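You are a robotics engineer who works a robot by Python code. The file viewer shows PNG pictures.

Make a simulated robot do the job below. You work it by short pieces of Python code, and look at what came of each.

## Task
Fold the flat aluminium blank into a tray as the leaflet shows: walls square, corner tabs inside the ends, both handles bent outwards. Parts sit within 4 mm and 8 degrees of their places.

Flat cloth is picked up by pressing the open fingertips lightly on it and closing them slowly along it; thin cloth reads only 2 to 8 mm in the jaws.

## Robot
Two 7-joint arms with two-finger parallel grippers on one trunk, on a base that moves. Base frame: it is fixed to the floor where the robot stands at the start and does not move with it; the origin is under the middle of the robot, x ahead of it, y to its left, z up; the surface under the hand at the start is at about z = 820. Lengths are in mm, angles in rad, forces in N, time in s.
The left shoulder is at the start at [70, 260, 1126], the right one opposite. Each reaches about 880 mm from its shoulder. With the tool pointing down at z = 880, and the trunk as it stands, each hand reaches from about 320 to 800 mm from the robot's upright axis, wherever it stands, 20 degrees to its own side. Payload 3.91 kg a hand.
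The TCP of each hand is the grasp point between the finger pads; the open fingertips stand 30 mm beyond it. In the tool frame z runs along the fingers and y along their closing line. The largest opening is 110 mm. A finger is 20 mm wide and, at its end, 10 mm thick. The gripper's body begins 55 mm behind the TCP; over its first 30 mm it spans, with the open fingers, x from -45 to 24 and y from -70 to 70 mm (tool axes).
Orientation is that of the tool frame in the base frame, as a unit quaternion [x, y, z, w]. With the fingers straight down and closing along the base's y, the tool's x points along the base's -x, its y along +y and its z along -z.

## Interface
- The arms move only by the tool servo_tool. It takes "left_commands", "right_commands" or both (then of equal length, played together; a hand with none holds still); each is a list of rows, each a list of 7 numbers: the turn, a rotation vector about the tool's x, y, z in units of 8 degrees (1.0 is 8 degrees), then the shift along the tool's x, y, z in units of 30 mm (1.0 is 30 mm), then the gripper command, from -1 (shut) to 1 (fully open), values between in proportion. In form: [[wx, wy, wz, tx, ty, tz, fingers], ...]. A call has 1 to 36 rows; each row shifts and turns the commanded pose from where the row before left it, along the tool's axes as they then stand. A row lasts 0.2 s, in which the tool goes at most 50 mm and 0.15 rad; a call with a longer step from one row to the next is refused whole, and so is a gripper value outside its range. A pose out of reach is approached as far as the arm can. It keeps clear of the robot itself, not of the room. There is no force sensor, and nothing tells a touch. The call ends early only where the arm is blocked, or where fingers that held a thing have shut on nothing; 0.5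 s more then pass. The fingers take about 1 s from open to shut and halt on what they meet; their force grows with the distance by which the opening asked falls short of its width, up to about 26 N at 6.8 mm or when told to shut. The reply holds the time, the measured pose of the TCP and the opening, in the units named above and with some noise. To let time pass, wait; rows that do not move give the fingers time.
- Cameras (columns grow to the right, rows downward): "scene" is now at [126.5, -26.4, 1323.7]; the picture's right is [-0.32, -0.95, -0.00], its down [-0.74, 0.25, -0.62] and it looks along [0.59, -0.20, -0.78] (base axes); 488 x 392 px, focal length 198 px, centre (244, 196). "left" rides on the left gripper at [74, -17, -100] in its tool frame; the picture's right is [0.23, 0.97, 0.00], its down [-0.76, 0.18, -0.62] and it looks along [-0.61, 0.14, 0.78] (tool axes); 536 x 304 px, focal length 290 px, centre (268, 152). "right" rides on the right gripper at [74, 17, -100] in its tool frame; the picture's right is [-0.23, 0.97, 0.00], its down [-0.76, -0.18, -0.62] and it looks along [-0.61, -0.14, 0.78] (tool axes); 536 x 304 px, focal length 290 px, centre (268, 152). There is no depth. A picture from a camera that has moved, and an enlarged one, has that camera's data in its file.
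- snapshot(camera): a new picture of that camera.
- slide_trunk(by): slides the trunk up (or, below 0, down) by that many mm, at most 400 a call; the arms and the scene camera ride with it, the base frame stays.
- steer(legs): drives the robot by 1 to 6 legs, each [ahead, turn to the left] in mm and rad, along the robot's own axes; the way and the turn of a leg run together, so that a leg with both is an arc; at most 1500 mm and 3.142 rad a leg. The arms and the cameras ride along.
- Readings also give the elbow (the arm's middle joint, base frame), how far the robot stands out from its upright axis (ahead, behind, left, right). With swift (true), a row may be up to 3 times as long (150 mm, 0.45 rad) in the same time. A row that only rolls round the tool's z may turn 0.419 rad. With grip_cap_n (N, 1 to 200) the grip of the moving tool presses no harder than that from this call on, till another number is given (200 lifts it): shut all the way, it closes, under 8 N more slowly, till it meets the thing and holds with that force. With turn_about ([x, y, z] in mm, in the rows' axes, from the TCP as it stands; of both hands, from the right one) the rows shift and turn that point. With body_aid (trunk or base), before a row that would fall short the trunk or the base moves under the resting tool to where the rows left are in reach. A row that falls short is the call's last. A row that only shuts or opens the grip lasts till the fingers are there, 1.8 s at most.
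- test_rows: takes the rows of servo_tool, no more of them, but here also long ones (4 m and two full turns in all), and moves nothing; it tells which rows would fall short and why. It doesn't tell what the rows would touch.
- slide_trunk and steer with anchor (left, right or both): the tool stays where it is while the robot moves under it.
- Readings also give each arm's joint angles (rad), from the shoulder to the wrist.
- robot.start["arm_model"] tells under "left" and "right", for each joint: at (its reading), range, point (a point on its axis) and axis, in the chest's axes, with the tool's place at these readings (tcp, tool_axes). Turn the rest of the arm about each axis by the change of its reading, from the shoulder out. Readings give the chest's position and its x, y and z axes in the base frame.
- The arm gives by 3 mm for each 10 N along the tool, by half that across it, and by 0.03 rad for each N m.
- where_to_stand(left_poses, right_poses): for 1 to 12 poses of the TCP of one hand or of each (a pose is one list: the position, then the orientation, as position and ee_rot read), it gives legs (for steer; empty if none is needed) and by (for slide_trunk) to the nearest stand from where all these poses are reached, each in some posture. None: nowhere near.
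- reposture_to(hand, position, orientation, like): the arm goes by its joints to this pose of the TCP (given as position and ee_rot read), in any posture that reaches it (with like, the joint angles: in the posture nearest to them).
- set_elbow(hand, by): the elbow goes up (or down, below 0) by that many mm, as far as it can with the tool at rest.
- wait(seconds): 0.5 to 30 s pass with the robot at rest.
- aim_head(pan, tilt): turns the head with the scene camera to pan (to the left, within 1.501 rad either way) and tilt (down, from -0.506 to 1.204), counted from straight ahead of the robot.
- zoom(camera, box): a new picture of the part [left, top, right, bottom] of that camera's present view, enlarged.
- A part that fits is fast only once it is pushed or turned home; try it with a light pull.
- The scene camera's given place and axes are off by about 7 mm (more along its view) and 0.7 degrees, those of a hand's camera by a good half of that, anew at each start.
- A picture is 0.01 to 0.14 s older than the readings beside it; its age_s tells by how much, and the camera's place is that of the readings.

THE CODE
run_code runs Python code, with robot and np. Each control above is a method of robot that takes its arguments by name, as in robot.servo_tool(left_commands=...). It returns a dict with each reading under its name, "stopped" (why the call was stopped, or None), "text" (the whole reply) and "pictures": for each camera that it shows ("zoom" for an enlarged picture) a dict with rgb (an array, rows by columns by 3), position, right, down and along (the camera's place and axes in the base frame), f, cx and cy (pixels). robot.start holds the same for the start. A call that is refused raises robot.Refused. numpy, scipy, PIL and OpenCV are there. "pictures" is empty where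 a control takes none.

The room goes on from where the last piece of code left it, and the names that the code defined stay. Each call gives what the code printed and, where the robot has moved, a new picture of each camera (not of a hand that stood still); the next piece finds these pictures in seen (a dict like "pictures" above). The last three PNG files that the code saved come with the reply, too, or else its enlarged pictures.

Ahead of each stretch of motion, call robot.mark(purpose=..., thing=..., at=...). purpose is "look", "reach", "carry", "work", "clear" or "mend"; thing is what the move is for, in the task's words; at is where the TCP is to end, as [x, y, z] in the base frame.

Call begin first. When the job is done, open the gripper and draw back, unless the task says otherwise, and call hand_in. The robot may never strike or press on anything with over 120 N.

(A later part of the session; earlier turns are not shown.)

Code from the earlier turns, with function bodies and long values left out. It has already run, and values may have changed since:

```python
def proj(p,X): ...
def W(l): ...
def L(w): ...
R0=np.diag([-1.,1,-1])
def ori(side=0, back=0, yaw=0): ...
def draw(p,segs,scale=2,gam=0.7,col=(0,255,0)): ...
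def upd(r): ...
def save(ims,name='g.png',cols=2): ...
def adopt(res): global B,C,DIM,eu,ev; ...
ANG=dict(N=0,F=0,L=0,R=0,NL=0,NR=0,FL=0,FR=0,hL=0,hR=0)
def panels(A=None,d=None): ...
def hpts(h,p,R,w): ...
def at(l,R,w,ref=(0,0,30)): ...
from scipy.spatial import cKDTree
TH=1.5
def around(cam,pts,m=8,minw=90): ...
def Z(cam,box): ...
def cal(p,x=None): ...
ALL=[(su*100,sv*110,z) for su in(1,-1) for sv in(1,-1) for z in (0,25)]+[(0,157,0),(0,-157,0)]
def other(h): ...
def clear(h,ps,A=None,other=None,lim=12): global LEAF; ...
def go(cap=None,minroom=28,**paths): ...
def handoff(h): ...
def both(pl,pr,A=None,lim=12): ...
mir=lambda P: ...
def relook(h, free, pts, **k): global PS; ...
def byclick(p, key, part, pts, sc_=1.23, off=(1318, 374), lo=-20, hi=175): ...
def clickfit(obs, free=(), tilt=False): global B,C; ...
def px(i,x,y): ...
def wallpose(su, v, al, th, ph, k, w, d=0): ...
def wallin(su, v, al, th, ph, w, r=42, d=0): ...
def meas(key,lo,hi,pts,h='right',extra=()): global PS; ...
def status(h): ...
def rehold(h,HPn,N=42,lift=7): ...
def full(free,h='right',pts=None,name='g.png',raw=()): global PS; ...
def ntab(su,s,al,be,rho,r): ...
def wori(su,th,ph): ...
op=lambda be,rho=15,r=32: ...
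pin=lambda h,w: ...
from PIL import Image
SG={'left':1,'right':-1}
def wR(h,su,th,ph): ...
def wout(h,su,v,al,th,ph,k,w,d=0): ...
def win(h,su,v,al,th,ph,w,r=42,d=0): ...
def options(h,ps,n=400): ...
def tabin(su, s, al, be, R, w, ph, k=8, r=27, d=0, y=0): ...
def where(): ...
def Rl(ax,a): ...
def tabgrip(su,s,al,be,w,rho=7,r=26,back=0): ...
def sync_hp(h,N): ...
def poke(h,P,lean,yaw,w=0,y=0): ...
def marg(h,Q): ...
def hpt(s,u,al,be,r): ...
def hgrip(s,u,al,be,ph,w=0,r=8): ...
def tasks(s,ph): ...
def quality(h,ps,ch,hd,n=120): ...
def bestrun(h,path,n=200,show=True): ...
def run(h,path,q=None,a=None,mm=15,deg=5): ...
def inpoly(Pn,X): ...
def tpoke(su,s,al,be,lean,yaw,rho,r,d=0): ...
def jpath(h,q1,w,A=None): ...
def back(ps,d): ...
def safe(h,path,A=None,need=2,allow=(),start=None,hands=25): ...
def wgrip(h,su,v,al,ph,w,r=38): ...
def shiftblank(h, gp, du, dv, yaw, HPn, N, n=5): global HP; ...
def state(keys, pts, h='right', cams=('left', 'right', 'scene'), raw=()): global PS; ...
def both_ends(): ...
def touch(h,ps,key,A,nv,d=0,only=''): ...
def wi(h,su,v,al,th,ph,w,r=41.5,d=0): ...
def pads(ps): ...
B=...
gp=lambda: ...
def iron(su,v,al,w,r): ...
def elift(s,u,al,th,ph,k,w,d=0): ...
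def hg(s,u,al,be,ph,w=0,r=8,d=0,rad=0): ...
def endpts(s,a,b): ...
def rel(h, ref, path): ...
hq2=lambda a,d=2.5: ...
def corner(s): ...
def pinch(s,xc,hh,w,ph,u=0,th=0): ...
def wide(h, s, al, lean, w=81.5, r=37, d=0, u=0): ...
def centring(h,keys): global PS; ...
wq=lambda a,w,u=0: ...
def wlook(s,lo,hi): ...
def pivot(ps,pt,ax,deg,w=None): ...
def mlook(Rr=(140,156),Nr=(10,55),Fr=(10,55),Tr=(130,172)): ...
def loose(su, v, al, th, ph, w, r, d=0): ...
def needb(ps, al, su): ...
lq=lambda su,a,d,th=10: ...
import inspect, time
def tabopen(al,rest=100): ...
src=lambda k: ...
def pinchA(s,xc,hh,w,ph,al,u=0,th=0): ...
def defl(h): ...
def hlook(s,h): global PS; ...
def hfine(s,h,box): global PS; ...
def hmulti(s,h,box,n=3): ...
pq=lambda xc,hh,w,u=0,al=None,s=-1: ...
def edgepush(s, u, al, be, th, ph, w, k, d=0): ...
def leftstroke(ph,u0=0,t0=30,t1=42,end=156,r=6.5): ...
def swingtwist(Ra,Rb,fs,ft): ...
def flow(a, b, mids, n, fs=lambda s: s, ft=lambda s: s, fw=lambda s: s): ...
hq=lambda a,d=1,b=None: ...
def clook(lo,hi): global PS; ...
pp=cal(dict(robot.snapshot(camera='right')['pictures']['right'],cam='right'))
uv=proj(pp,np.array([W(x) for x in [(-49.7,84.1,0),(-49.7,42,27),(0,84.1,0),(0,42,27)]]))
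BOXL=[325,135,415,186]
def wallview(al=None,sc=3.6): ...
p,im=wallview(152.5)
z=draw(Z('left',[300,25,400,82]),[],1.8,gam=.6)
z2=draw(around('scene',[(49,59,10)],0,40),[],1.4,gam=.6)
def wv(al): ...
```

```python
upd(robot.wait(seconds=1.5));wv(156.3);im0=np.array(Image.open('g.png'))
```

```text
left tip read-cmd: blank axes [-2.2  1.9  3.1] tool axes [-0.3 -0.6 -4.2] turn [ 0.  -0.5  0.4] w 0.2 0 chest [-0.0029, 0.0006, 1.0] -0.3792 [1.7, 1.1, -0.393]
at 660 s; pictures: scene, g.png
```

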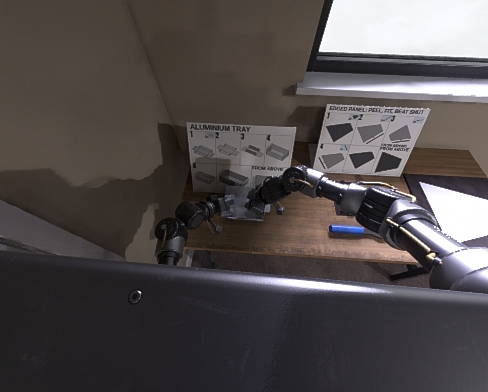

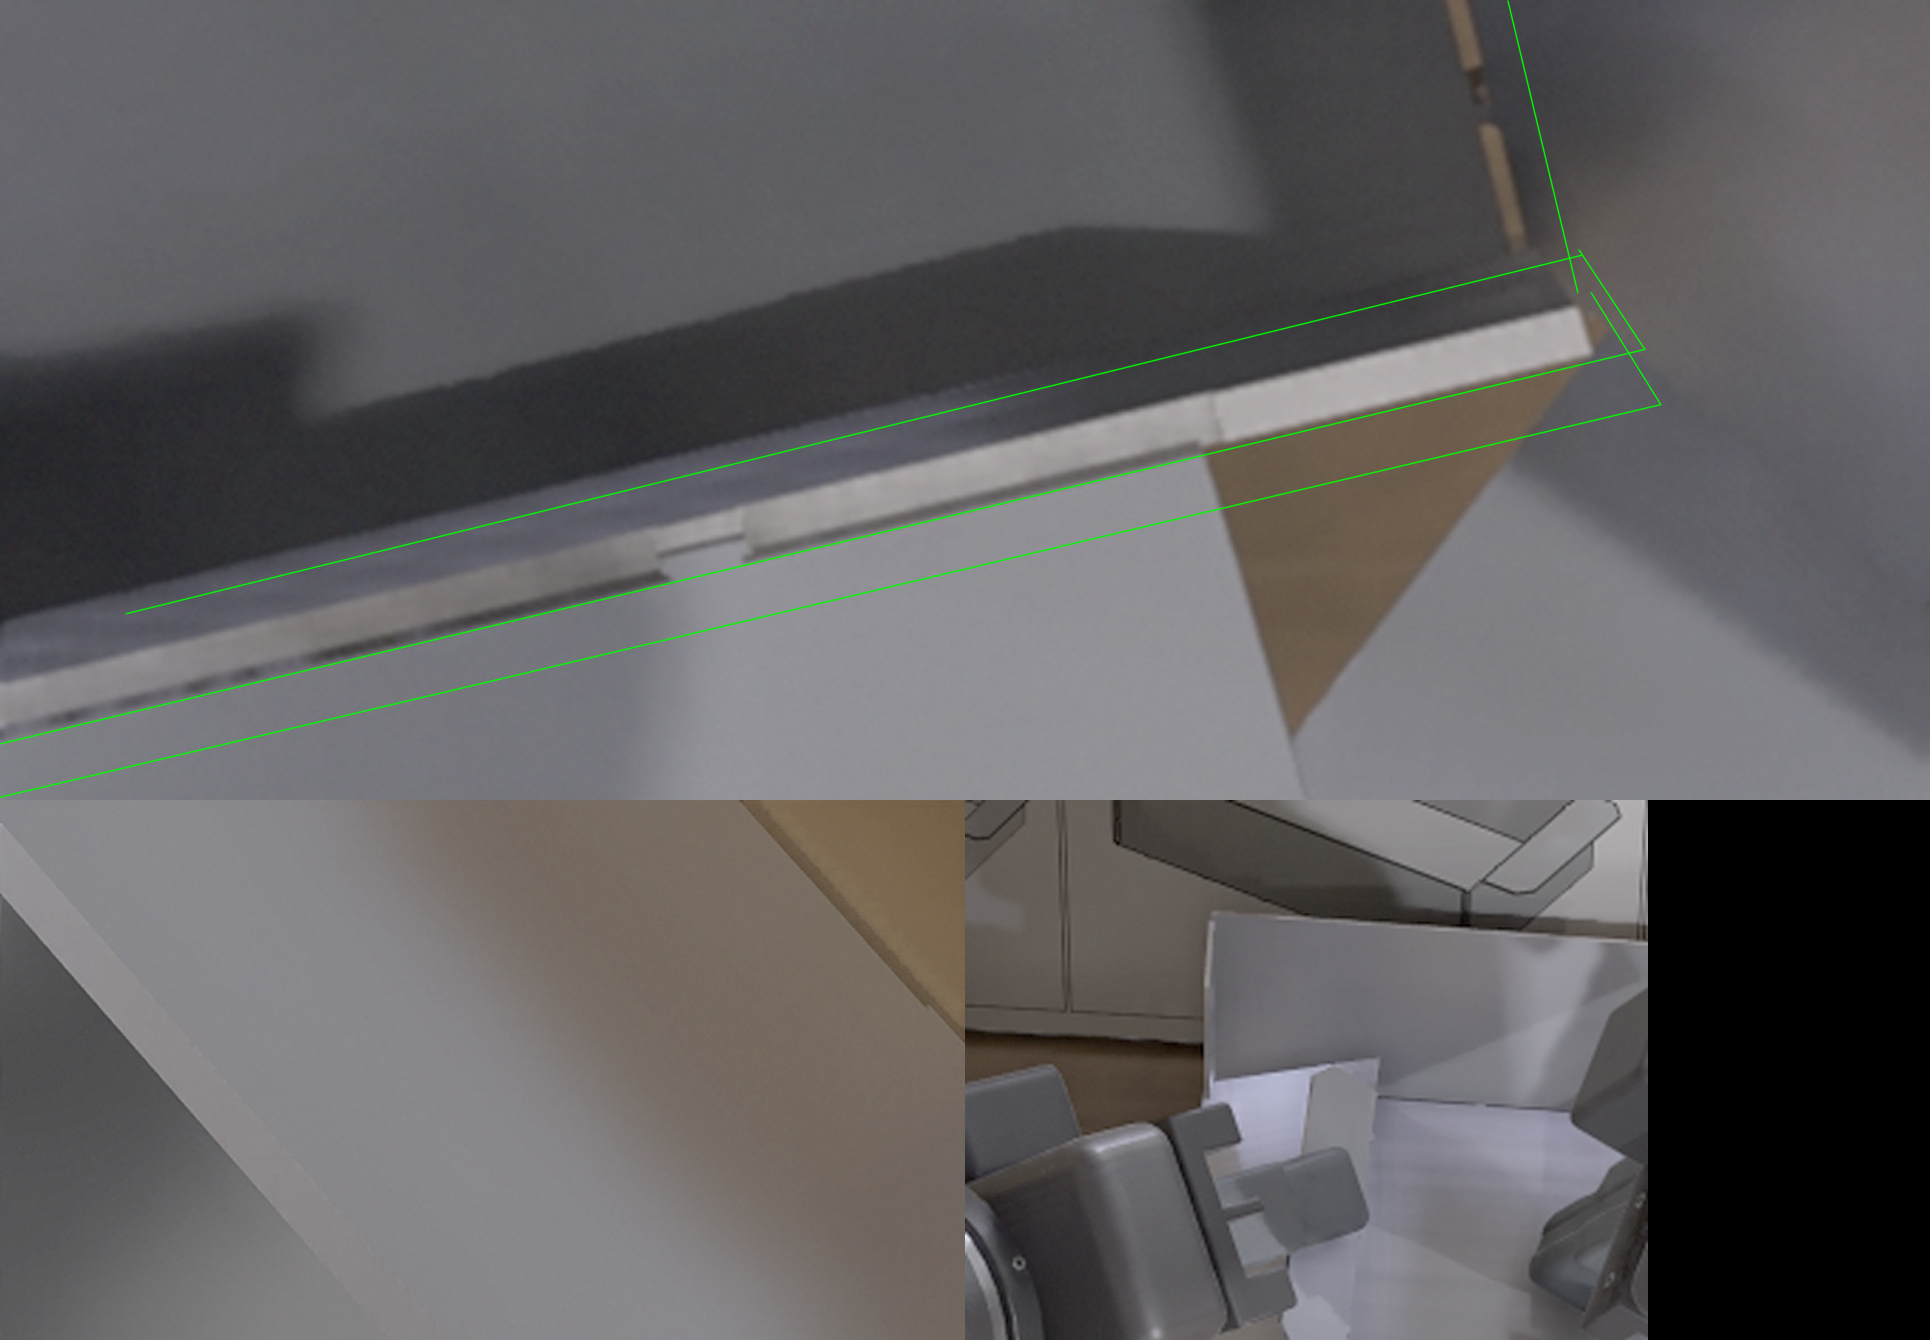

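```python
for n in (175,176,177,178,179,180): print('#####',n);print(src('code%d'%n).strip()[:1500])
ANG.update(L=157.6,hL=109)
o=state({'N':(58,72),'F':(58,72),'NL':(85,115),'FL':(85,115)},ALL,'left',raw=('left','right','scene'))
```

```text
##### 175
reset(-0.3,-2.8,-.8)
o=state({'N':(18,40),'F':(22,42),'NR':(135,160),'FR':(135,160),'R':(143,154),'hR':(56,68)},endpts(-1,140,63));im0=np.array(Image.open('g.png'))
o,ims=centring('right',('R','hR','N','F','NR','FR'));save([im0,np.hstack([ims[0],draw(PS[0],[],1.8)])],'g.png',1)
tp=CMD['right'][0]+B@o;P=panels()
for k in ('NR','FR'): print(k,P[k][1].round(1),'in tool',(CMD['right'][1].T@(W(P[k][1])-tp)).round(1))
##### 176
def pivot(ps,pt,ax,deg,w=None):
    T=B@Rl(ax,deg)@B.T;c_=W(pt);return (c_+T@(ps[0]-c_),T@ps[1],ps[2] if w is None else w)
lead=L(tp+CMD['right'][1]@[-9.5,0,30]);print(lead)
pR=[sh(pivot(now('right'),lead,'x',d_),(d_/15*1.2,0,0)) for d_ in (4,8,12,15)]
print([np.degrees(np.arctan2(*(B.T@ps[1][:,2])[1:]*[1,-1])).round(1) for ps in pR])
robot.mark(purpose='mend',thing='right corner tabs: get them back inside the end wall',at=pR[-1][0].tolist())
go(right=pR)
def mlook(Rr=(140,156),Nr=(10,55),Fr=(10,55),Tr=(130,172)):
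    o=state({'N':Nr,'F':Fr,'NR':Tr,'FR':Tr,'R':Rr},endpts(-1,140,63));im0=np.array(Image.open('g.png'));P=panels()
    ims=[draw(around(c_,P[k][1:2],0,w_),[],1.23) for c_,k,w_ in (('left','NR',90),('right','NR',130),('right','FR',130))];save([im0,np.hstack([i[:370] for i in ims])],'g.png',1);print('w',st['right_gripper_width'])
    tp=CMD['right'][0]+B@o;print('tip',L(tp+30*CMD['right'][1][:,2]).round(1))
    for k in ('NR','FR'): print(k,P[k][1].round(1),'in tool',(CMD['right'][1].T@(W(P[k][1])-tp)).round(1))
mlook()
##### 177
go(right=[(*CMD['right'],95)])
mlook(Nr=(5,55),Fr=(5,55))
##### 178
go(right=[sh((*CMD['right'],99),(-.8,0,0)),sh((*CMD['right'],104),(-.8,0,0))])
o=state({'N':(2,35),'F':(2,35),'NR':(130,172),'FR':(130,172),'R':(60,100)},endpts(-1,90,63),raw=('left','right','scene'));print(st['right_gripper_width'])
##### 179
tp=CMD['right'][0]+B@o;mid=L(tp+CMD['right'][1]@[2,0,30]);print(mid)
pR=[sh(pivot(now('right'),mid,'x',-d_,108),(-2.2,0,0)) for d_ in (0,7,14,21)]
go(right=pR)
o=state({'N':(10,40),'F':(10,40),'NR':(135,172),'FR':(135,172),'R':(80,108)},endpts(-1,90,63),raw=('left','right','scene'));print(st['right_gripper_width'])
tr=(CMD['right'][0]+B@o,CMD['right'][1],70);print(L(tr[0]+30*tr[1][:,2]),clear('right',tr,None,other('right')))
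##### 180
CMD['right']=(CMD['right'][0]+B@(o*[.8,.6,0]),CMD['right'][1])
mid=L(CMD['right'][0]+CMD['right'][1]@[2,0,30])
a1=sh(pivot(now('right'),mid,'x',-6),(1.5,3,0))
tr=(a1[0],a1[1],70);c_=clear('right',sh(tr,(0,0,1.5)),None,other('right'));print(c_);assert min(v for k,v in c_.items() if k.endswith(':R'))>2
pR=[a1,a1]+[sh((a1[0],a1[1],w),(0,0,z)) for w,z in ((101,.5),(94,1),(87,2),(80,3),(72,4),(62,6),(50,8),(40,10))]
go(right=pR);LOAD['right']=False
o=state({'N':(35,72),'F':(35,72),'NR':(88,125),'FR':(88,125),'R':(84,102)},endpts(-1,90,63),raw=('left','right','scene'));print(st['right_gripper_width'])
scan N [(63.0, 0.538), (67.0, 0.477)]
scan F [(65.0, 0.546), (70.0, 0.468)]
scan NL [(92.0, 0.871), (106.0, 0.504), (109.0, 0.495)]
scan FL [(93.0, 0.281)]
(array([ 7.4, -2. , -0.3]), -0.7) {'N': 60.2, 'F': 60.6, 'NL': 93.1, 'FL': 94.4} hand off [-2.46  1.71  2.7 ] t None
at 661 s; pictures: g.png
```

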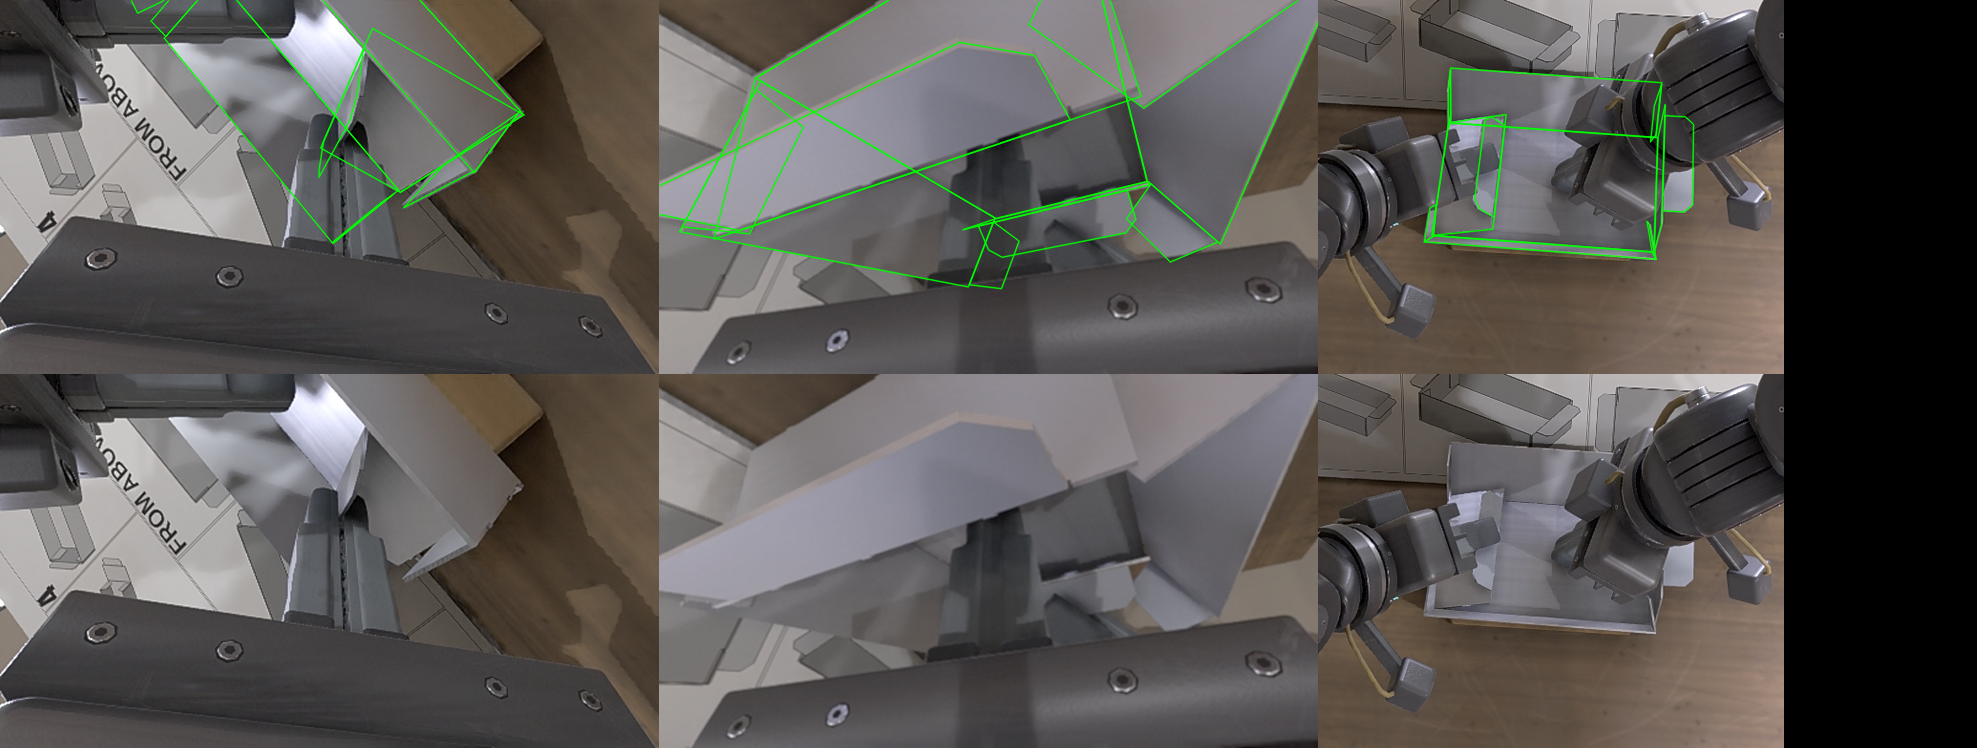

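```python
def wpose(h,s,v,hh,lean,w,u=0,x=9.5,flip=1):
    # fingers closing along u; (v,hh) is the tips' trailing (x=9.5) or leading (x=-9.5) corner
    R=B@Rl('x',-s*lean)@Rl('z',-90*SG[h]*flip)@R0
    return at((u,s*v,hh),R,w,(x*flip*s*SG[h],0,30))
for flip in (1,-1):
  for l0_ in (2,8,12,17,25,32):
    print(flip,l0_,end=' ');bestrun('left',[wpose('left',1,105,22,max(l0_,20),60,flip=flip),wpose('left',1,62,14,l0_,92,flip=flip),wpose('left',1,62,14,max(l0_,30),92,flip=flip)],n=400)
for l0_ in (5,17,30,40): print(l0_);options('left',wpose('left',1,62,14,l0_,92))
```

```text
1 2 margin 0.05 room 116.0 from [ 0.36 -0.18 -0.15  1.35  1.18 -1.82 -2.53] to [ 0.37 -0.35  0.15  1.31  1.03 -1.74 -2.61]
1 8 margin 0.05 room 116.0 from [ 0.37 -0.17 -0.17  1.33  1.27 -1.83 -2.59] to [ 0.39 -0.35  0.14  1.28  1.11 -1.74 -2.68]
1 12 margin 0.06 room 116.0 from [ 0.38 -0.17 -0.19  1.32  1.31 -1.84 -2.62] to [ 0.4  -0.34  0.14  1.27  1.16 -1.74 -2.72]
1 17 margin 0.06 room 116.0 from [ 0.37 -0.17 -0.17  1.33  1.26 -1.83 -2.58] to [ 0.39 -0.34  0.14  1.27  1.14 -1.74 -2.7 ]
1 25 margin 0.07 room 116.0 from [ 0.41 -0.18 -0.09  1.27  1.39 -1.87 -2.79] to [ 0.43 -0.34  0.12  1.21  1.33 -1.74 -2.87]
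1 32 margin 0.06 room 116.0 from [ 0.4  -0.24  0.12  1.29  1.23 -1.88 -2.79] to [ 0.42 -0.35  0.18  1.24  1.23 -1.75 -2.82]
-1 2 margin 0.06 room 116.0 from [ 0.38 -0.17 -0.18  1.32  1.3  -1.83  0.52] to [ 0.39 -0.35  0.14  1.28  1.12 -1.74  0.46]
-1 8 margin 0.06 room 116.0 from [ 0.38 -0.17 -0.18  1.32  1.29 -1.83  0.53] to [ 0.39 -0.35  0.14  1.28  1.13 -1.74  0.45]
-1 12 margin 0.06 room 116.0 from [ 0.38 -0.17 -0.18  1.32  1.3  -1.83  0.53] to [ 0.4  -0.34  0.14  1.27  1.15 -1.74  0.43]
-1 17 margin 0.06 room 116.0 from [ 0.38 -0.17 -0.18  1.33  1.28 -1.83  0.54] to [ 0.4  -0.34  0.14  1.27  1.16 -1.74  0.42]
-1 25 margin 0.07 room 116.0 from [ 0.4  -0.19 -0.09  1.28  1.37 -1.87  0.37] to [ 0.43 -0.34  0.13  1.22  1.31 -1.74  0.29]
-1 32 margin 0.06 room 116.0 from [ 0.4  -0.24  0.11  1.28  1.25 -1.89  0.34] to [ 0.43 -0.35  0.18  1.23  1.25 -1.75  0.31]
5
    [ 0.44 -0.2  -0.53  1.16  1.4  -1.71 -2.4 ] 0.07 [-250.  138.  243.] 116.0
    [ 0.29 -0.18 -0.14  1.4  -0.37 -1.71 -1.02] 0.22 [-295.  154.  217.] 116.0
    [ 0.9   0.2  -1.24  1.18 -1.36 -0.6   0.78] 0.1 [-130.  273.  338.] 57.0
    [ 1.02  0.22 -1.5   1.22 -1.24 -0.43  0.9 ] 0.23 [-109.  278.  369.] 52.0
17
    [ 0.28 -0.31  0.22  1.42 -0.52 -1.69 -1.17] 0.09 [-303.  118.  224.] 116.0
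    [ 0.26 -0.27 -0.05  1.43  0.39 -1.69 -1.83] 0.13 [-307.  124.  221.] 116.0
    [ 0.78  0.3  -1.04  1.25 -1.28 -0.54  0.59] 0.19 [-159.  313.  313.] 17.0
    [ 1.01  0.35 -1.54  1.33 -1.02 -0.26  0.82] 0.44 [-119.  328.  372.] 2.0
30
    [ 0.41 -0.34  0.13  1.24  1.25 -1.74 -2.79] 0.06 [-260.  105.  249.] 116.0
    [ 0.6   0.3  -0.66  1.22 -1.31 -0.52  0.29] 0.15 [-204.  320.  274.] 10.0
    [ 0.81  0.43 -1.2   1.31 -1.03 -0.21  0.53] 0.44 [-165.  359.  327.] -29.0
    [ 0.99  0.46 -1.59  1.36 -0.79 -0.06  0.72] 0.67 [-136.  368.  371.] -38.0
40
    [ 0.5   0.23 -0.35  1.11 -1.39 -0.51  0.05] 0.07 [-227.  304.  253.] 26.0
    [ 0.6   0.37 -0.73  1.19 -1.2  -0.25  0.21] 0.26 [-209.  344.  278.] -14.0
    [ 0.74  0.47 -1.11  1.26 -0.98 -0.05  0.4 ] 0.49 [-185.  373.  313.] -43.0
    [ 0.92  0.51 -1.52  1.32 -0.7   0.1   0.61] 0.76 [-156.  386.  355.] -56.0
at 661 s; pictures: none, as the robot has not moved
```

```python
def hdist(pl,pr):
    A=hpts('left',*pl);Bq=hpts('right',*pr);out={}
    for kb,Y in Bq.items():
        t=cKDTree(Y)
        for ka,X in A.items():
            d=t.query(X[::2],distance_upper_bound=40)[0].min()
            if d<40: out[ka+'|'+kb]=round(float(d))
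    return dict(sorted(out.items(),key=lambda x:x[1])[:7])
def hpress(al,be,u,lean,yaw,x=-3,N=0,up=0,w=0):
    R=ori(0,lean,yaw);ps=at(hpt(1,u,al,be,21.5)+np.array([0,-.5,.5]),R,w,(x,0,30+up));F=R.T@np.array([0,0,-N]);return (ps[0]+R@(F*np.array([.15,.15,.3])),R,w)
gl=hq(165,0)
for lean,yaw in ((28,75),(28,90),(35,90),(35,80),(35,100),(40,100)):
    pr=hpress(165,117,30,lean,yaw);pr2=hpress(177,140,30,lean,yaw)
    print(lean,yaw,hdist(gl,pr),clear('right',pr2,{'L':177,'hL':140},lim=20),run('right',[pr,pr2]))
    for l in (15,25,32): print('     ',l,hdist(wpose('left',1,63,14,l,92),pr2))
```

```text
28 75 {'body|body': 1, 'tip-1|tip+1': 2, 'tip+1|tip+1': 4, 'tip-1|tip-1': 12, 'tip+1|tip-1': 14, 'tip-1|fin+1': 16, 'fin-1|fin+1': 17} {'tip+1:base': 9.2, 'tip+1:L': 6.9, 'tip+1:hL': -0.7, 'tip-1:base': 9.2, 'tip-1:F': 15.5, 'tip-1:L': 6.7, 'tip-1:hL': -0.0} (0.44, 200, array([ 0.91,  0.04, -1.41,  1.03, -0.83, -0.34,  0.88]))
      15 {'bump|bump': 2, 'tip+1|tip-1': 5, 'bump|body': 5, 'body|body': 8, 'body|bump': 10, 'tip+1|fin-1': 11, 'bump|wrist': 11}
      25 {'tip+1|tip-1': 5, 'bump|bump': 6, 'tip+1|tip+1': 14, 'tip+1|fin-1': 15, 'fin+1|tip-1': 19, 'fin+1|fin-1': 19, 'tip+1|fin+1': 21}
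      32 {'tip+1|tip-1': 5, 'tip+1|tip+1': 14, 'tip+1|fin-1': 16, 'bump|bump': 19, 'tip+1|fin+1': 22, 'fin+1|tip-1': 23, 'fin+1|fin-1': 24}
28 90 {'tip+1|tip+1': 5, 'tip-1|tip+1': 5, 'tip+1|tip-1': 15, 'tip-1|tip-1': 15, 'body|body': 15, 'tip-1|fin+1': 19, 'fin-1|fin+1': 20} {'tip+1:base': 9.2, 'tip+1:L': 6.8, 'tip+1:hL': -0.0, 'tip-1:base': 9.2, 'tip-1:F': 12.6, 'tip-1:L': 6.8, 'tip-1:hL': -0.0} (0.38, 200, array([ 0.98, -0.02, -1.48,  0.85, -0.89, -0.11,  0.65]))
      15 {'bump|bump': 2, 'tip+1|tip-1': 6, 'tip+1|fin-1': 8, 'fin+1|fin-1': 10, 'fin+1|tip-1': 11, 'tip+1|tip+1': 16, 'body|bump': 16}
      25 {'tip+1|tip-1': 6, 'tip+1|fin-1': 11, 'bump|bump': 13, 'tip+1|tip+1': 16, 'fin+1|fin-1': 16, 'fin+1|tip-1': 17, 'tip+1|fin+1': 19}
      32 {'tip+1|tip-1': 6, 'tip+1|fin-1': 13, 'tip+1|tip+1': 16, 'fin+1|fin-1': 20, 'tip+1|fin+1': 21, 'fin+1|tip-1': 21, 'fin+1|tip+1': 25}
35 90 {'tip+1|tip+1': 5, 'tip-1|tip+1': 5, 'tip+1|tip-1': 15, 'tip-1|tip-1': 15, 'tip-1|fin+1': 19, 'fin-1|fin+1': 22, 'fin-1|tip+1': 24} {'tip+1:base': 7.9, 'tip+1:L': 5.5, 'tip+1:hL': -0.0, 'tip-1:base': 7.9, 'tip-1:F': 12.0, 'tip-1:L': 5.5, 'tip-1:hL': -0.0, 'fin-1:F': 18.9, 'cam:R': 14.0, 'cam:hR': 10.5} (0.44, 200, array([ 0.95,  0.04, -1.46,  0.88, -0.82, -0.03,  0.6 ]))
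      15 {'tip+1|tip-1': 6, 'bump|bump': 7, 'tip+1|fin-1': 10, 'fin+1|fin-1': 13, 'fin+1|tip-1': 14, 'tip+1|tip+1': 16, 'tip+1|fin+1': 19}
      25 {'tip+1|tip-1': 6, 'tip+1|fin-1': 14, 'tip+1|tip+1': 16, 'fin+1|fin-1': 19, 'fin+1|tip-1': 20, 'tip+1|fin+1': 21, 'fin+1|tip+1': 25}
      32 {'tip+1|tip-1': 6, 'tip+1|fin-1': 15, 'tip+1|tip+1': 16, 'tip+1|fin+1': 22, 'fin+1|tip-1': 23, 'fin+1|fin-1': 24, 'fin+1|tip+1': 28}
35 80 {'tip-1|tip+1': 3, 'tip+1|tip+1': 5, 'body|body': 12, 'tip-1|tip-1': 13, 'tip+1|tip-1': 15, 'tip-1|fin+1': 17, 'fin-1|fin+1': 19} {'tip+1:base': 7.9, 'tip+1:L': 5.5, 'tip+1:hL': -0.7, 'tip-1:base': 7.9, 'tip-1:F': 13.7, 'tip-1:L': 5.5, 'tip-1:hL': -0.0, 'cam:R': 12.1, 'cam:hR': 10.5} (0.49, 200, array([ 0.89,  0.09, -1.41,  1.03, -0.75, -0.2 ,  0.75]))
      15 {'bump|bump': 3, 'tip+1|tip-1': 5, 'tip+1|fin-1': 13, 'tip+1|tip+1': 15, 'fin+1|tip-1': 16, 'fin+1|fin-1': 16, 'tip+1|fin+1': 21}
      25 {'tip+1|tip-1': 5, 'tip+1|tip+1': 15, 'tip+1|fin-1': 16, 'fin+1|tip-1': 21, 'bump|bump': 21, 'tip+1|fin+1': 22, 'fin+1|fin-1': 22}
      32 {'tip+1|tip-1': 5, 'tip+1|tip+1': 15, 'tip+1|fin-1': 18, 'tip+1|fin+1': 23, 'fin+1|tip-1': 25, 'fin+1|fin-1': 26, 'fin+1|tip+1': 28}
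35 100 {'tip-1|tip+1': 5, 'tip+1|tip+1': 6, 'tip+1|tip-1': 15, 'tip-1|tip-1': 15, 'tip-1|fin+1': 21, 'fin+1|tip+1': 25, 'fin-1|tip+1': 25} {'tip+1:base': 7.9, 'tip+1:F': 19.1, 'tip+1:L': 5.5, 'tip+1:hL': -0.0, 'tip-1:base': 7.9, 'tip-1:F': 10.5, 'tip-1:L': 5.5, 'tip-1:hL': -0.7, 'fin-1:F': 15.0, 'cam:R': 13.2, 'cam:hR': 12.1} (0.34, 200, array([ 1.01, -0.06, -1.55,  0.66, -0.88,  0.18,  0.43]))
      15 {'tip+1|tip-1': 5, 'bump|bump': 7, 'tip+1|fin-1': 8, 'fin+1|fin-1': 11, 'fin+1|tip-1': 12, 'tip+1|tip+1': 15, 'tip+1|fin+1': 18}
      25 {'tip+1|tip-1': 5, 'tip+1|fin-1': 11, 'tip+1|tip+1': 15, 'fin+1|fin-1': 17, 'fin+1|tip-1': 18, 'tip+1|fin+1': 20, 'fin+1|tip+1': 24}
      32 {'tip+1|tip-1': 5, 'tip+1|fin-1': 13, 'tip+1|tip+1': 15, 'tip+1|fin+1': 21, 'fin+1|tip-1': 21, 'fin+1|fin-1': 21, 'fin+1|tip+1': 27}
40 100 {'tip-1|tip+1': 5, 'tip+1|tip+1': 6, 'tip+1|tip-1': 15, 'tip-1|tip-1': 15, 'tip-1|fin+1': 22, 'fin+1|tip+1': 25, 'fin-1|tip+1': 25} {'tip+1:base': 7.0, 'tip+1:F': 18.9, 'tip+1:L': 4.6, 'tip+1:hL': -0.7, 'tip-1:base': 7.0, 'tip-1:F': 10.2, 'tip-1:L': 4.7, 'tip-1:hL': -0.7, 'fin-1:F': 13.7, 'body:F': 19.9, 'body:leaf': 18.6, 'cam:FR': 18.2, 'cam:R': 10.5, 'cam:hR': -0.5} (0.36, 200, array([ 0.99, -0.04, -1.55,  0.63, -0.84,  0.28,  0.39]))
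      15 {'tip+1|tip-1': 5, 'tip+1|fin-1': 10, 'fin+1|fin-1': 13, 'fin+1|tip-1': 14, 'tip+1|tip+1': 15, 'bump|bump': 16, 'tip+1|fin+1': 18}
      25 {'tip+1|tip-1': 5, 'tip+1|fin-1': 13, 'tip+1|tip+1': 15, 'fin+1|fin-1': 19, 'tip+1|fin+1': 20, 'fin+1|tip-1': 20, 'fin+1|tip+1': 25}
      32 {'tip+1|tip-1': 5, 'tip+1|fin-1': 14, 'tip+1|tip+1': 15, 'tip+1|fin+1': 22, 'fin+1|tip-1': 23, 'fin+1|fin-1': 23, 'fin+1|tip+1': 28}
at 661 s; pictures: none, as the robot has not moved
```

```python
def _tabpts():
    P=[]
    poly=np.array([(3,0),(10.1,23.5),(41.2,23.5),(48,0)])
    for a,b in zip(poly[:3],poly[1:]): P+=list(a+(b-a)*np.linspace(0,1,int(np.linalg.norm(b-a)/.2))[:,None])
    ne=len(P)
    for rho in np.arange(0,23.5,.7):
        for r in np.arange(3+rho*.3,36,.7): P.append((r,rho))
    return np.array(P),ne
TP,NE=_tabpts();WP=np.array([(u,r) for u in (30,36,40,43,45,46,47,48,49) for r in np.arange(10,50.01,.5)]);LP=np.array([(r,v) for r in np.arange(2,40,1.) for v in np.arange(36,82,2.)])
rad=np.pi/180
def Xtab(q,P): n,b=q[0]*rad,q[1]*rad;k=P[...,1]*np.sin(b);return np.stack([49.7+P[...,0]*np.cos(n)-k*np.sin(n),82.5+P[...,1]*np.cos(b),-.75+P[...,0]*np.sin(n)+k*np.cos(n)],-1)
def Xend(q,P): a=q[2]*rad;return np.stack([P[...,0],84.1+P[...,1]*np.cos(a),-.75+P[...,1]*np.sin(a)],-1)
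def Xlong(q,P): n=q[0]*rad;return np.stack([49.7+P[...,0]*np.cos(n),P[...,1],-.75+P[...,0]*np.sin(n)],-1)
def fframe(f):
    # f = (v,h of the leading corner, lean, opening); axes: u, towards the trailing side, up the finger
    l=f[2]*rad;return np.array([f[3]/2,f[0],f[1]]),np.array([[1,0,0],[0,np.cos(l),-np.sin(l)],[0,np.sin(l),np.cos(l)]])
def fsdf(X,f,rr):
    o,A=fframe(f);Y=(X-o)@A.T;out=[]
    for lo,hi,r_ in (((rr,rr*.6,rr),(10-rr,19-rr*.6,80),rr),((1,1,1),(2,18,80),1)):
        D=Y-np.clip(Y,lo,hi);d=np.linalg.norm(D,axis=1);i=d.argmin();out.append((d[i]-r_,i,(D[i]/max(d[i],1e-9))@A))
    return min(out,key=lambda x:x[0])
def simul(keys,q0,rr=3.,mu=1.,e=(78,83,80),grip=None,dt=.001,T=.25,show=True,kl=5.7):
    K=np.array([kl,2.06,2.25]);c=K*.25;q=np.array(q0,float);e=np.array(e,float);S={};qp=q.copy();fp=None;log=[];kc=22;nmin=99
    for a,b in zip(keys[:-1],keys[1:]):
        for t in np.arange(1,int(T/dt)+1)*dt/T:
            f=np.array(a)+(np.array(b)-np.array(a))*t;fp=f if fp is None else fp;M=-K*(q-e);Ff=np.zeros(3);act={}
            def jac(fn,P): x=fn(q,P);return x,np.stack([(fn(q+dq,P)-x)/.01 for dq in np.eye(3)*.01])
            def force(name,d,n,dx,m_):
                if d>=0: S.pop(name,None);return None
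                Nn=-kc*d;s=S.get(name,np.zeros(3))-kc*dx;s=s-n*(s@n);ns=np.linalg.norm(s)
                if ns>m_*Nn: s*=m_*Nn/ns
                S[name]=s;act[name]=round(Nn);return Nn*n+s
            XT=Xtab(q,TP)
            if not grip:
                for name,fn,PP,X in (('ft',Xtab,TP,XT),('fe',Xend,WP,Xend(q,WP))):
                    d,i,n=fsdf(X,f,rr);d-=.7
                    if d>=0: S.pop(name,None);continue
                    x,J=jac(fn,PP[i]);o,A=fframe(f);o0,A0=fframe(fp);xf=o0+((x-o)@A.T)@A0
                    F=force(name,d,n,xf-fn(qp,PP[i]),mu);M+=J@F;Ff+=F
            al=q[2]*rad;Y=XT[:NE];cp=np.stack([np.minimum(Y[:,0],49.0),np.clip((Y[:,1]-84.1)*np.cos(al)+(Y[:,2]+.75)*np.sin(al),0,50)],1);D=Y-Xend(q,cp);d=np.linalg.norm(D,axis=1);d[:40]=9;i=d.argmin()
            if d[i]<1.4:
                x,J=jac(Xtab,TP[i]);y,J2=jac(Xend,cp[i]);F=force('te',d[i]-1.4,D[i]/d[i],(x-Xtab(qp,TP[i]))-(y-Xend(qp,cp[i])),.35);M+=(J-J2)@F
            else: S.pop('te',None)
            M[1]-=100*max(q[1]-177,0)
            M=np.sign(M)*np.maximum(np.abs(M)-K*11,0);qp=q.copy();fp=f;q=q+dt*M/c;nmin=min(nmin,q[0])
            if grip: q[2]=f[0]
        log.append(q.copy())
        if show: print(np.round(b,1),'N %.1f tab %.1f wall %.1f'%tuple(q),act,'F',(2*Ff[1:]).round(),'corner',Xtab(q,np.array([10.1,23.5])).round(1))
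    x=Xtab(q,np.array([10.1,23.5]));return round(nmin,1),q.round(1),'inside' if np.degrees(np.arctan2(x[2]+.75,x[1]-84.1))>q[2] else 'outside'
t0=time.time();print(simul([(a,) for a in (90,100,110,120,128,138,146,152,154,156,157,158,159,159)],(67,95,90),grip=1),time.time()-t0)
lead=lambda a,r,l,w:(84.1+r*np.cos(a*rad)+.7*np.sin(a*rad),-.75+r*np.sin(a*rad)-.7*np.cos(a*rad),l,w)
print(simul([lead(a,37,17,w) for a,w in ((85,81.5),(100,81.5),(116,81.5),(132,81.5),(148,81.5),(152,85.5),(158,85.5),(165,85.5),(158,85.5),(151,85.5),(146,85.5))],(68,94,85)))
```

```text
[100] N 67.1 tab 93.0 wall 100.0 {'te': 31} F [0. 0.] corner [32.  81.3 17.7]
[110] N 67.1 tab 92.6 wall 110.0 {'te': 11} F [0. 0.] corner [32.  81.4 17.7]
[120] N 67.1 tab 92.6 wall 120.0 {} F [0. 0.] corner [32.  81.4 17.7]
[128] N 67.1 tab 92.6 wall 128.0 {} F [0. 0.] corner [32.  81.4 17.7]
[138] N 67.1 tab 92.6 wall 138.0 {} F [0. 0.] corner [32.  81.4 17.7]
[146] N 67.1 tab 92.6 wall 146.0 {} F [0. 0.] corner [32.  81.4 17.7]
[152] N 67.1 tab 92.6 wall 152.0 {} F [0. 0.] corner [32.  81.4 17.7]
[154] N 67.1 tab 92.6 wall 154.0 {} F [0. 0.] corner [32.  81.4 17.7]
[156] N 67.1 tab 92.6 wall 156.0 {} F [0. 0.] corner [32.  81.4 17.7]
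[157] N 67.1 tab 92.6 wall 157.0 {} F [0. 0.] corner [32.  81.4 17.7]
[158] N 67.1 tab 92.6 wall 158.0 {} F [0. 0.] corner [32.  81.4 17.7]
[159] N 67.1 tab 92.6 wall 159.0 {} F [0. 0.] corner [32.  81.4 17.7]
[159] N 67.1 tab 92.6 wall 159.0 {} F [0. 0.] corner [32.  81.4 17.7]
(np.float64(67.0), array([ 67.1,  92.6, 159. ]), 'outside') 0.25389528274536133
[78.4 35.8 17.  81.5] N 68.0 tab 94.0 wall 87.6 {'ft': 81, 'fe': 81} F [-177.  -34.] corner [31.7 80.9 17.4]
[68.5 32.8 17.  81.5] N 68.0 tab 94.0 wall 89.1 {'ft': 81, 'fe': 81} F [-311.  -95.] corner [31.7 80.9 17.4]
[59.9 27.2 17.  81.5] N 68.0 tab 94.0 wall 90.3 {'ft': 81, 'fe': 81} F [-269. -183.] corner [31.7 80.9 17.4]
[53.1 19.5 17.  81.5] N 68.1 tab 92.0 wall 88.4 {'ft': 30} F [ 40. -75.] corner [31.7 81.7 17.4]
[51.8 17.2 17.  85.5] N 68.1 tab 91.6 wall 88.4 {'ft': 10} F [ 15. -22.] corner [31.7 81.8 17.4]
[50.1 13.8 17.  85.5] N 68.1 tab 91.6 wall 88.4 {} F [0. 0.] corner [31.7 81.8 17.4]
[48.5  9.5 17.  85.5] N 68.1 tab 91.6 wall 88.4 {} F [0. 0.] corner [31.7 81.8 17.4]
[50.1 13.8 17.  85.5] N 68.1 tab 91.6 wall 88.4 {} F [0. 0.] corner [31.7 81.8 17.4]
[52.1 17.8 17.  85.5] N 68.1 tab 91.5 wall 88.4 {'ft': 13} F [33. 17.] corner [31.7 81.9 17.4]
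[53.8 20.5 17.  85.5] N 68.1 tab 90.3 wall 88.4 {'ft': 23} F [57. 30.] corner [31.7 82.4 17.4]
(np.float64(68.0), array([68.1, 90.3, 88.4]), 'inside')
at 661 s; pictures: none, as the robot has not moved
```

```python
s_=inspect.getsource(simul).replace("(fn(q+dq,P)-x)/.01 for","(fn(q+dq,P)-x)/.01/rad for");exec(s_);SIMSRC=s_
t0=time.time();print(simul([(a,) for a in (90,100,110,120,128,138,146,152,154,156,157,158,159,159)],(67,95,90),grip=1),time.time()-t0)
print(simul([lead(a,37,17,w) for a,w in ((85,81.5),(100,81.5),(116,81.5),(132,81.5),(148,81.5),(152,85.5),(158,85.5),(165,85.5),(158,85.5),(151,85.5),(146,85.5))],(68,94,85),rr=1.5,dt=.0005))
```

```text
[100] N 68.3 tab 113.5 wall 100.0 {'te': 7} F [0. 0.] corner [33.4 73.1 16.6]
[110] N 68.2 tab 133.1 wall 110.0 {'te': 7} F [0. 0.] corner [37.5 66.4 15. ]
[120] N 66.8 tab 144.8 wall 120.0 {'te': 7} F [0. 0.] corner [41.2 63.3 13.9]
[128] N 66.2 tab 152.0 wall 128.0 {'te': 7} F [0. 0.] corner [43.7 61.7 12.9]
[138] N 66.0 tab 159.6 wall 138.0 {'te': 8} F [0. 0.] corner [46.3 60.5 11.8]
[146] N 66.0 tab 164.6 wall 146.0 {'te': 9} F [0. 0.] corner [48.1 59.8 11. ]
[152] N 66.0 tab 167.8 wall 152.0 {'te': 10} F [0. 0.] corner [49.3 59.5 10.5]
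[154] N 66.0 tab 168.8 wall 154.0 {'te': 10} F [0. 0.] corner [49.6 59.5 10.3]
[156] N 66.0 tab 169.9 wall 156.0 {'te': 8} F [0. 0.] corner [50.  59.4 10.2]
[157] N 66.0 tab 169.8 wall 157.0 {'te': 7} F [0. 0.] corner [50.  59.4 10.2]
[158] N 66.4 tab 134.8 wall 158.0 {} F [0. 0.] corner [38.5 65.9 15.2]
[159] N 66.8 tab 109.0 wall 159.0 {} F [0. 0.] corner [33.3 74.9 17.3]
[159] N 66.9 tab 99.5 wall 159.0 {} F [0. 0.] corner [32.3 78.6 17.6]
(np.float64(66.0), array([ 66.9,  99.5, 159. ]), 'outside') 0.4678938388824463
[78.4 35.8 17.  81.5] N 69.1 tab 111.8 wall 99.1 {'fe': 14, 'te': 9} F [-30.   5.] corner [32.9 73.8 16.5]
[68.5 32.8 17.  81.5] N 67.7 tab 139.8 wall 114.9 {'ft': 0, 'fe': 12, 'te': 7} F [-26.  -2.] corner [39.5 64.6 14.3]
[59.9 27.2 17.  81.5] N 67.1 tab 155.7 wall 131.0 {'ft': 3, 'fe': 9, 'te': 5} F [-24.  -9.] corner [44.7 61.1 12.3]
[53.1 19.5 17.  81.5] N 66.7 tab 165.5 wall 146.9 {'fe': 11, 'te': 9} F [-20. -15.] corner [48.3 59.7 10.9]
[51.8 17.2 17.  85.5] N 66.7 tab 171.2 wall 151.4 {'ft': 9, 'fe': 5} F [-19. -30.] corner [50.4 59.3 10. ]
[50.1 13.8 17.  85.5] N 66.2 tab 174.6 wall 157.4 {'ft': 15, 'fe': 6} F [-25. -46.] corner [51.8 59.1  9.4]
[48.5  9.5 17.  85.5] N 64.0 tab 178.5 wall 165.1 {'ft': 15, 'fe': 13} F [-17. -54.] corner [53.6 59.   8.6]
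[50.1 13.8 17.  85.5] N 63.9 tab 173.9 wall 157.6 {'ft': 11, 'fe': 4} F [1. 3.] corner [51.9 59.1  9.4]
[52.1 17.8 17.  85.5] N 63.9 tab 168.9 wall 150.5 {'ft': 6, 'fe': 3} F [ 0. -2.] corner [50.1 59.4 10.3]
[53.8 20.5 17.  85.5] N 62.9 tab 164.6 wall 145.5 {'ft': 6, 'fe': 3, 'te': 1} F [ 3. -2.] corner [48.7 59.8 11.1]
(np.float64(62.9), array([ 62.9, 164.6, 145.5]), 'inside')
at 661 s; pictures: none, as the robot has not moved
```

```python
for kl in (4.2,3.6,3.2): print(kl,simul([(a,) for a in (90,100,110,120,128,138,146,152,154,156,157)],(67,95,90),grip=1,kl=kl,show=False))
old=[lead(a,37,17,w) for a,w in ((85,81.5),(100,81.5),(116,81.5),(132,81.5),(148,81.5),(152,85.5),(158,85.5),(165,85.5),(165,85.5),(158,85.5),(151,85.5),(146,85.5))]
for kl in (3.6,3.):
  for rr in (1,3):
    for mu in (1,1.5): print(kl,rr,mu,simul(old,(68,94,85),rr=rr,mu=mu,kl=kl,dt=.0005,show=False))
print(simul(old,(68,94,85),rr=1,mu=1.5,kl=3.4,dt=.0005))
```

```text
4.2 (np.float64(62.7), array([ 63.9, 145.2, 157. ]), 'outside')
3.6 (np.float64(61.0), array([ 64.2, 125.9, 157. ]), 'outside')
3.2 (np.float64(59.5), array([ 64.3, 118.4, 157. ]), 'outside')
3.6 1 1 (np.float64(54.4), array([ 54.4, 158.7, 145.5]), 'inside')
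3.6 1 1.5 (np.float64(52.7), array([ 52.7, 157.5, 145.5]), 'inside')
3.6 3 1 (np.float64(57.5), array([ 57.5, 159.5, 145.2]), 'inside')
3.6 3 1.5 (np.float64(56.3), array([ 56.3, 158.8, 145.1]), 'inside')
3.0 1 1 (np.float64(51.8), array([ 51.8, 156.9, 145.4]), 'inside')
3.0 1 1.5 (np.float64(49.2), array([ 49.2, 155.7, 145.4]), 'inside')
3.0 3 1 (np.float64(54.7), array([ 54.7, 158.1, 145.2]), 'inside')
3.0 3 1.5 (np.float64(49.0), array([ 49. , 155.4, 145.2]), 'inside')
[78.4 35.8 17.  81.5] N 69.2 tab 111.7 wall 99.1 {'fe': 14, 'te': 9} F [-29.  -0.] corner [32.9 73.8 16.5]
[68.5 32.8 17.  81.5] N 67.5 tab 139.9 wall 115.1 {'ft': 3, 'fe': 10, 'te': 5} F [-31.  -2.] corner [39.6 64.5 14.4]
[59.9 27.2 17.  81.5] N 66.0 tab 154.9 wall 131.2 {'ft': 2, 'fe': 8, 'te': 5} F [-25.  -9.] corner [44.7 61.2 12.5]
[53.1 19.5 17.  81.5] N 61.9 tab 162.9 wall 147.1 {'fe': 11, 'te': 9} F [-18. -16.] corner [48.4 60.  11.4]
[51.8 17.2 17.  85.5] N 61.9 tab 168.3 wall 151.5 {'ft': 9, 'fe': 5} F [-22. -35.] corner [50.3 59.5 10.4]
[50.1 13.8 17.  85.5] N 61.4 tab 172.3 wall 157.5 {'ft': 13, 'fe': 6} F [-24. -45.] corner [51.8 59.2  9.6]
[48.5  9.5 17.  85.5] N 59.2 tab 177.4 wall 165.1 {'ft': 9, 'fe': 13} F [-14. -51.] corner [54.  59.   8.5]
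[48.5  9.5 17.  85.5] N 59.2 tab 177.4 wall 165.3 {'ft': 9, 'fe': 12} F [-13. -48.] corner [54.  59.   8.5]
[50.1 13.8 17.  85.5] N 56.9 tab 170.5 wall 157.6 {'ft': 8, 'fe': 4} F [1. 3.] corner [52.  59.3  9.8]
[52.1 17.8 17.  85.5] N 53.0 tab 162.1 wall 150.6 {'ft': 5, 'fe': 3} F [ 2. -1.] corner [50.  60.1 11.7]
[53.8 20.5 17.  85.5] N 51.9 tab 157.0 wall 145.4 {'ft': 2, 'fe': 4, 'te': 6} F [-0. -8.] corner [48.7 60.9 12.9]
(np.float64(51.9), array([ 51.9, 157. , 145.4]), 'inside')
at 661 s; pictures: none, as the robot has not moved
```

```python
s_=SIMSRC.replace("kl=5.7)","kl=3.4,lim=173)").replace("q[1]-177","q[1]-lim").replace("nmin=min(nmin,q[0])","nmin=min(nmin,q[0]);e[0]=min(e[0],q[0]+32)");exec(s_);SIMSRC2=s_
def settab(rect):
    global TP,NE
    P=[];r0=10.1 if rect else 3;poly=np.array([(r0,0),(10.1,23.5),(41.2,23.5),(41.2 if rect else 48,0)])
    for a,b in zip(poly[:3],poly[1:]): P+=list(a+(b-a)*np.linspace(0,1,int(np.linalg.norm(b-a)/.2))[:,None])
    NE=len(P)
    for rho in np.arange(0,23.5,.6):
        for r in np.arange(r0+rho*(10.1-r0)/23.5,34,.6): P.append((r,rho))
    TP=np.array(P)
VAR=[(rect,rr,mu) for rect in (0,1) for rr in (1,3) for mu in (.8,1.5)]
for rect,rr,mu in VAR: settab(rect);print(rect,rr,mu,simul(old,(68,94,85),rr=rr,mu=mu,dt=.0005,show=False))
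```

```text
0 1 0.8 (np.float64(51.4), array([ 51.4, 156.7, 145.4]), 'inside')
0 1 1.5 (np.float64(50.3), array([ 50.3, 156.2, 145.4]), 'inside')
0 3 0.8 (np.float64(55.0), array([ 55. , 158.3, 145.2]), 'inside')
0 3 1.5 (np.float64(52.7), array([ 52.7, 157.1, 145.1]), 'inside')
1 1 0.8 (np.float64(53.9), array([ 53.9, 158.3, 145.5]), 'inside')
1 1 1.5 (np.float64(21.8), array([ 21.8, 135.7, 145.5]), 'outside')
1 3 0.8 (np.float64(57.3), array([ 57.3, 159.4, 145.2]), 'inside')
1 3 1.5 (np.float64(54.1), array([ 54.1, 157.8, 145.1]), 'inside')
at 661 s; pictures: none, as the robot has not moved
```

```python
def trail(f): return np.array([f[0]+19*np.cos(f[2]*rad),f[1]-19*np.sin(f[2]*rad)])
def fromtrail(t,l,w): return (t[0]-19*np.cos(l*rad),t[1]+19*np.sin(l*rad),l,w)
def plan(l0=8,l1=32,wt=92,r=42.5,pk=160.5,dz=-.5):
    f=lead(pk,r,l0,wt);t=trail(f)
    return [(90,25,l0+4,76),(82,25,l0+4,76),(74,24,l0+4,76),(66,23,l0+3,77),(58,22,l0+2,79),(52,21,l0+1,82),(47,19.5,l0,wt-6),(f[0]+1,f[1]+2.5,l0,wt-3),f,f]+[fromtrail(t+[0,dz*k/3],l0+(l1-l0)*k/3,wt) for k in (1,2,3)]+[fromtrail(t+[0,dz],l1,wt-6),fromtrail(t+[0,dz],l1,80),lead(140,41,l1,76),lead(125,38,l1,70)]
settab(1);print(simul(plan(),(64,92,97.5),rr=1,mu=1.5,dt=.0005))
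settab(0);print(simul(plan(),(64,92,97.5),rr=3,mu=.8,dt=.0005))
for rect,rr,mu in VAR: settab(rect);print(rect,rr,mu,[simul([(a,b,c_,d+dw) for a,b,c_,d in plan()],(64,92,97.5),rr=rr,mu=mu,dt=.0005,show=False)[::2] for dw in (-3,0,3)])
```

```text
[82 25 12 76] N 64.3 tab 93.2 wall 103.7 {'ft': 14, 'te': 9} F [-26.  -6.] corner [32.9 81.2 18.5]
[74 24 12 76] N 66.2 tab 121.9 wall 131.6 {'ft': 31, 'te': 9} F [-59.  16.] corner [35.5 70.1 16.5]
[66 23 11 77] N 67.1 tab 146.0 wall 148.1 {'ft': 17, 'te': 7} F [-47.   8.] corner [41.5 63.  13.7]
[58 22 10 79] N 65.2 tab 156.3 wall 152.9 {'ft': 7, 'te': 5} F [-21.  -8.] corner [45.4 61.  12.4]
[52 21  9 82] N 59.6 tab 156.9 wall 152.4 {'ft': 9, 'te': 6} F [-28. -11.] corner [46.8 60.9 12.6]
[47.  19.5  8.  86. ] N 55.7 tab 160.6 wall 154.1 {'ft': 11, 'te': 7} F [-33. -13.] corner [48.9 60.3 12. ]
[45.3 16.6  8.  89. ] N 55.4 tab 168.1 wall 156.4 {'ft': 9, 'fe': 5} F [-22. -34.] corner [51.4 59.5 10.3]
[44.3 14.1  8.  92. ] N 54.9 tab 174.0 wall 160.1 {'ft': 13, 'fe': 5} F [-24. -50.] corner [53.5 59.1  8.9]
[44.3 14.1  8.  92. ] N 54.4 tab 174.0 wall 160.1 {'ft': 10, 'fe': 5} F [-20. -42.] corner [53.6 59.1  8.9]
[44.8 16.5 16.  92. ] N 54.0 tab 173.5 wall 156.9 {'ft': 11, 'fe': 4} F [-22. -31.] corner [53.5 59.2  9. ]
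[45.7 18.8 24.  92. ] N 53.6 tab 173.5 wall 153.7 {'ft': 11, 'fe': 3} F [-21. -34.] corner [53.5 59.2  9. ]
[47. 21. 32. 92.] N 53.2 tab 173.5 wall 151.8 {'ft': 9, 'fe': 6} F [-23. -39.] corner [53.6 59.2  8.9]
[47. 21. 32. 86.] N 54.5 tab 167.7 wall 151.8 {'ft': 7, 'fe': 6} F [-15. -35.] corner [51.5 59.5 10.4]
[47. 21. 32. 80.] N 57.6 tab 164.1 wall 151.6 {'fe': 8, 'te': 6} F [ -7. -14.] corner [49.7 59.9 11.2]
[53.1 26.1 32.  76. ] N 57.6 tab 155.5 wall 139.7 {'fe': 3, 'te': 5} F [ 1. -9.] corner [46.9 61.1 13. ]
[62.9 30.8 32.  70. ] N 57.6 tab 141.7 wall 124.6 {'fe': 2, 'te': 3} F [-2. -5.] corner [42.8 64.1 15.6]
(np.float64(53.2), array([ 57.6, 141.7, 124.6]), 'inside')
[82 25 12 76] N 66.0 tab 101.7 wall 95.6 {'fe': 15, 'te': 7} F [-31.   4.] corner [32.8 77.7 17.8]
[74 24 12 76] N 65.3 tab 132.7 wall 111.9 {'fe': 15, 'te': 7} F [-37.   8.] corner [38.2 66.6 15.6]
[66 23 11 77] N 61.3 tab 146.4 wall 126.7 {'fe': 13, 'te': 7} F [-33.   0.] corner [43.2 62.9 14.4]
[58 22 10 79] N 60.2 tab 155.8 wall 138.4 {'fe': 11, 'te': 8} F [-27.  -6.] corner [46.4 61.1 12.8]
[52 21  9 82] N 60.2 tab 161.1 wall 145.7 {'fe': 11, 'te': 8} F [-26.  -5.] corner [48.1 60.3 11.8]
[47.  19.5  8.  86. ] N 60.2 tab 164.8 wall 151.4 {'fe': 8, 'te': 9} F [-16. -11.] corner [49.4 59.8 11.1]
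[45.3 16.6  8.  89. ] N 59.1 tab 168.8 wall 156.2 {'ft': 8, 'fe': 5} F [-15. -25.] corner [51.  59.4 10.3]
[44.3 14.1  8.  92. ] N 56.5 tab 173.4 wall 159.9 {'ft': 10, 'fe': 5} F [-12. -34.] corner [53.  59.2  9.2]
[44.3 14.1  8.  92. ] N 56.3 tab 173.4 wall 159.9 {'ft': 9, 'fe': 5} F [-10. -30.] corner [53.1 59.2  9.2]
[44.8 16.5 16.  92. ] N 56.1 tab 173.0 wall 156.8 {'ft': 8, 'fe': 3} F [ -7. -17.] corner [53.  59.2  9.2]
[45.7 18.8 24.  92. ] N 55.4 tab 172.5 wall 153.6 {'ft': 8, 'fe': 3} F [  2. -18.] corner [52.9 59.2  9.3]
[47. 21. 32. 92.] N 54.7 tab 171.9 wall 151.8 {'ft': 8, 'fe': 6} F [ -0. -22.] corner [52.8 59.2  9.4]
[47. 21. 32. 86.] N 54.7 tab 165.4 wall 151.8 {'ft': 7, 'fe': 6} F [-13. -26.] corner [50.7 59.8 10.9]
[47. 21. 32. 80.] N 54.8 tab 162.8 wall 151.4 {'fe': 8, 'te': 6} F [ -7. -15.] corner [49.8 60.1 11.5]
[53.1 26.1 32.  76. ] N 54.8 tab 153.8 wall 139.5 {'fe': 4, 'te': 4} F [-1. -8.] corner [47.  61.4 13.5]
[62.9 30.8 32.  70. ] N 54.8 tab 139.4 wall 124.3 {'fe': 2, 'te': 2} F [-3. -4.] corner [43.  64.7 16.3]
(np.float64(54.7), array([ 54.8, 139.4, 124.3]), 'inside')
0 1 0.8 [(np.float64(57.6), 'inside'), (np.float64(52.8), 'inside'), (np.float64(48.4), 'inside')]
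0 1 1.5 [(np.float64(58.2), 'inside'), (np.float64(53.2), 'inside'), (np.float64(49.0), 'inside')]
0 3 0.8 [(np.float64(56.3), 'inside'), (np.float64(54.7), 'inside'), (np.float64(51.5), 'inside')]
0 3 1.5 [(np.float64(58.5), 'inside'), (np.float64(56.5), 'inside'), (np.float64(52.1), 'inside')]
1 1 0.8 [(np.float64(53.3), 'inside'), (np.float64(60.0), 'outside'), (np.float64(61.6), 'outside')]
1 1 1.5 [(np.float64(57.2), 'inside'), (np.float64(53.2), 'inside'), (np.float64(57.7), 'outside')]
1 3 0.8 [(np.float64(53.8), 'inside'), (np.float64(51.5), 'inside'), (np.float64(48.6), 'inside')]
1 3 1.5 [(np.float64(57.4), 'inside'), (np.float64(56.1), 'inside'), (np.float64(52.3), 'inside')]
at 661 s; pictures: none, as the robot has not moved
```

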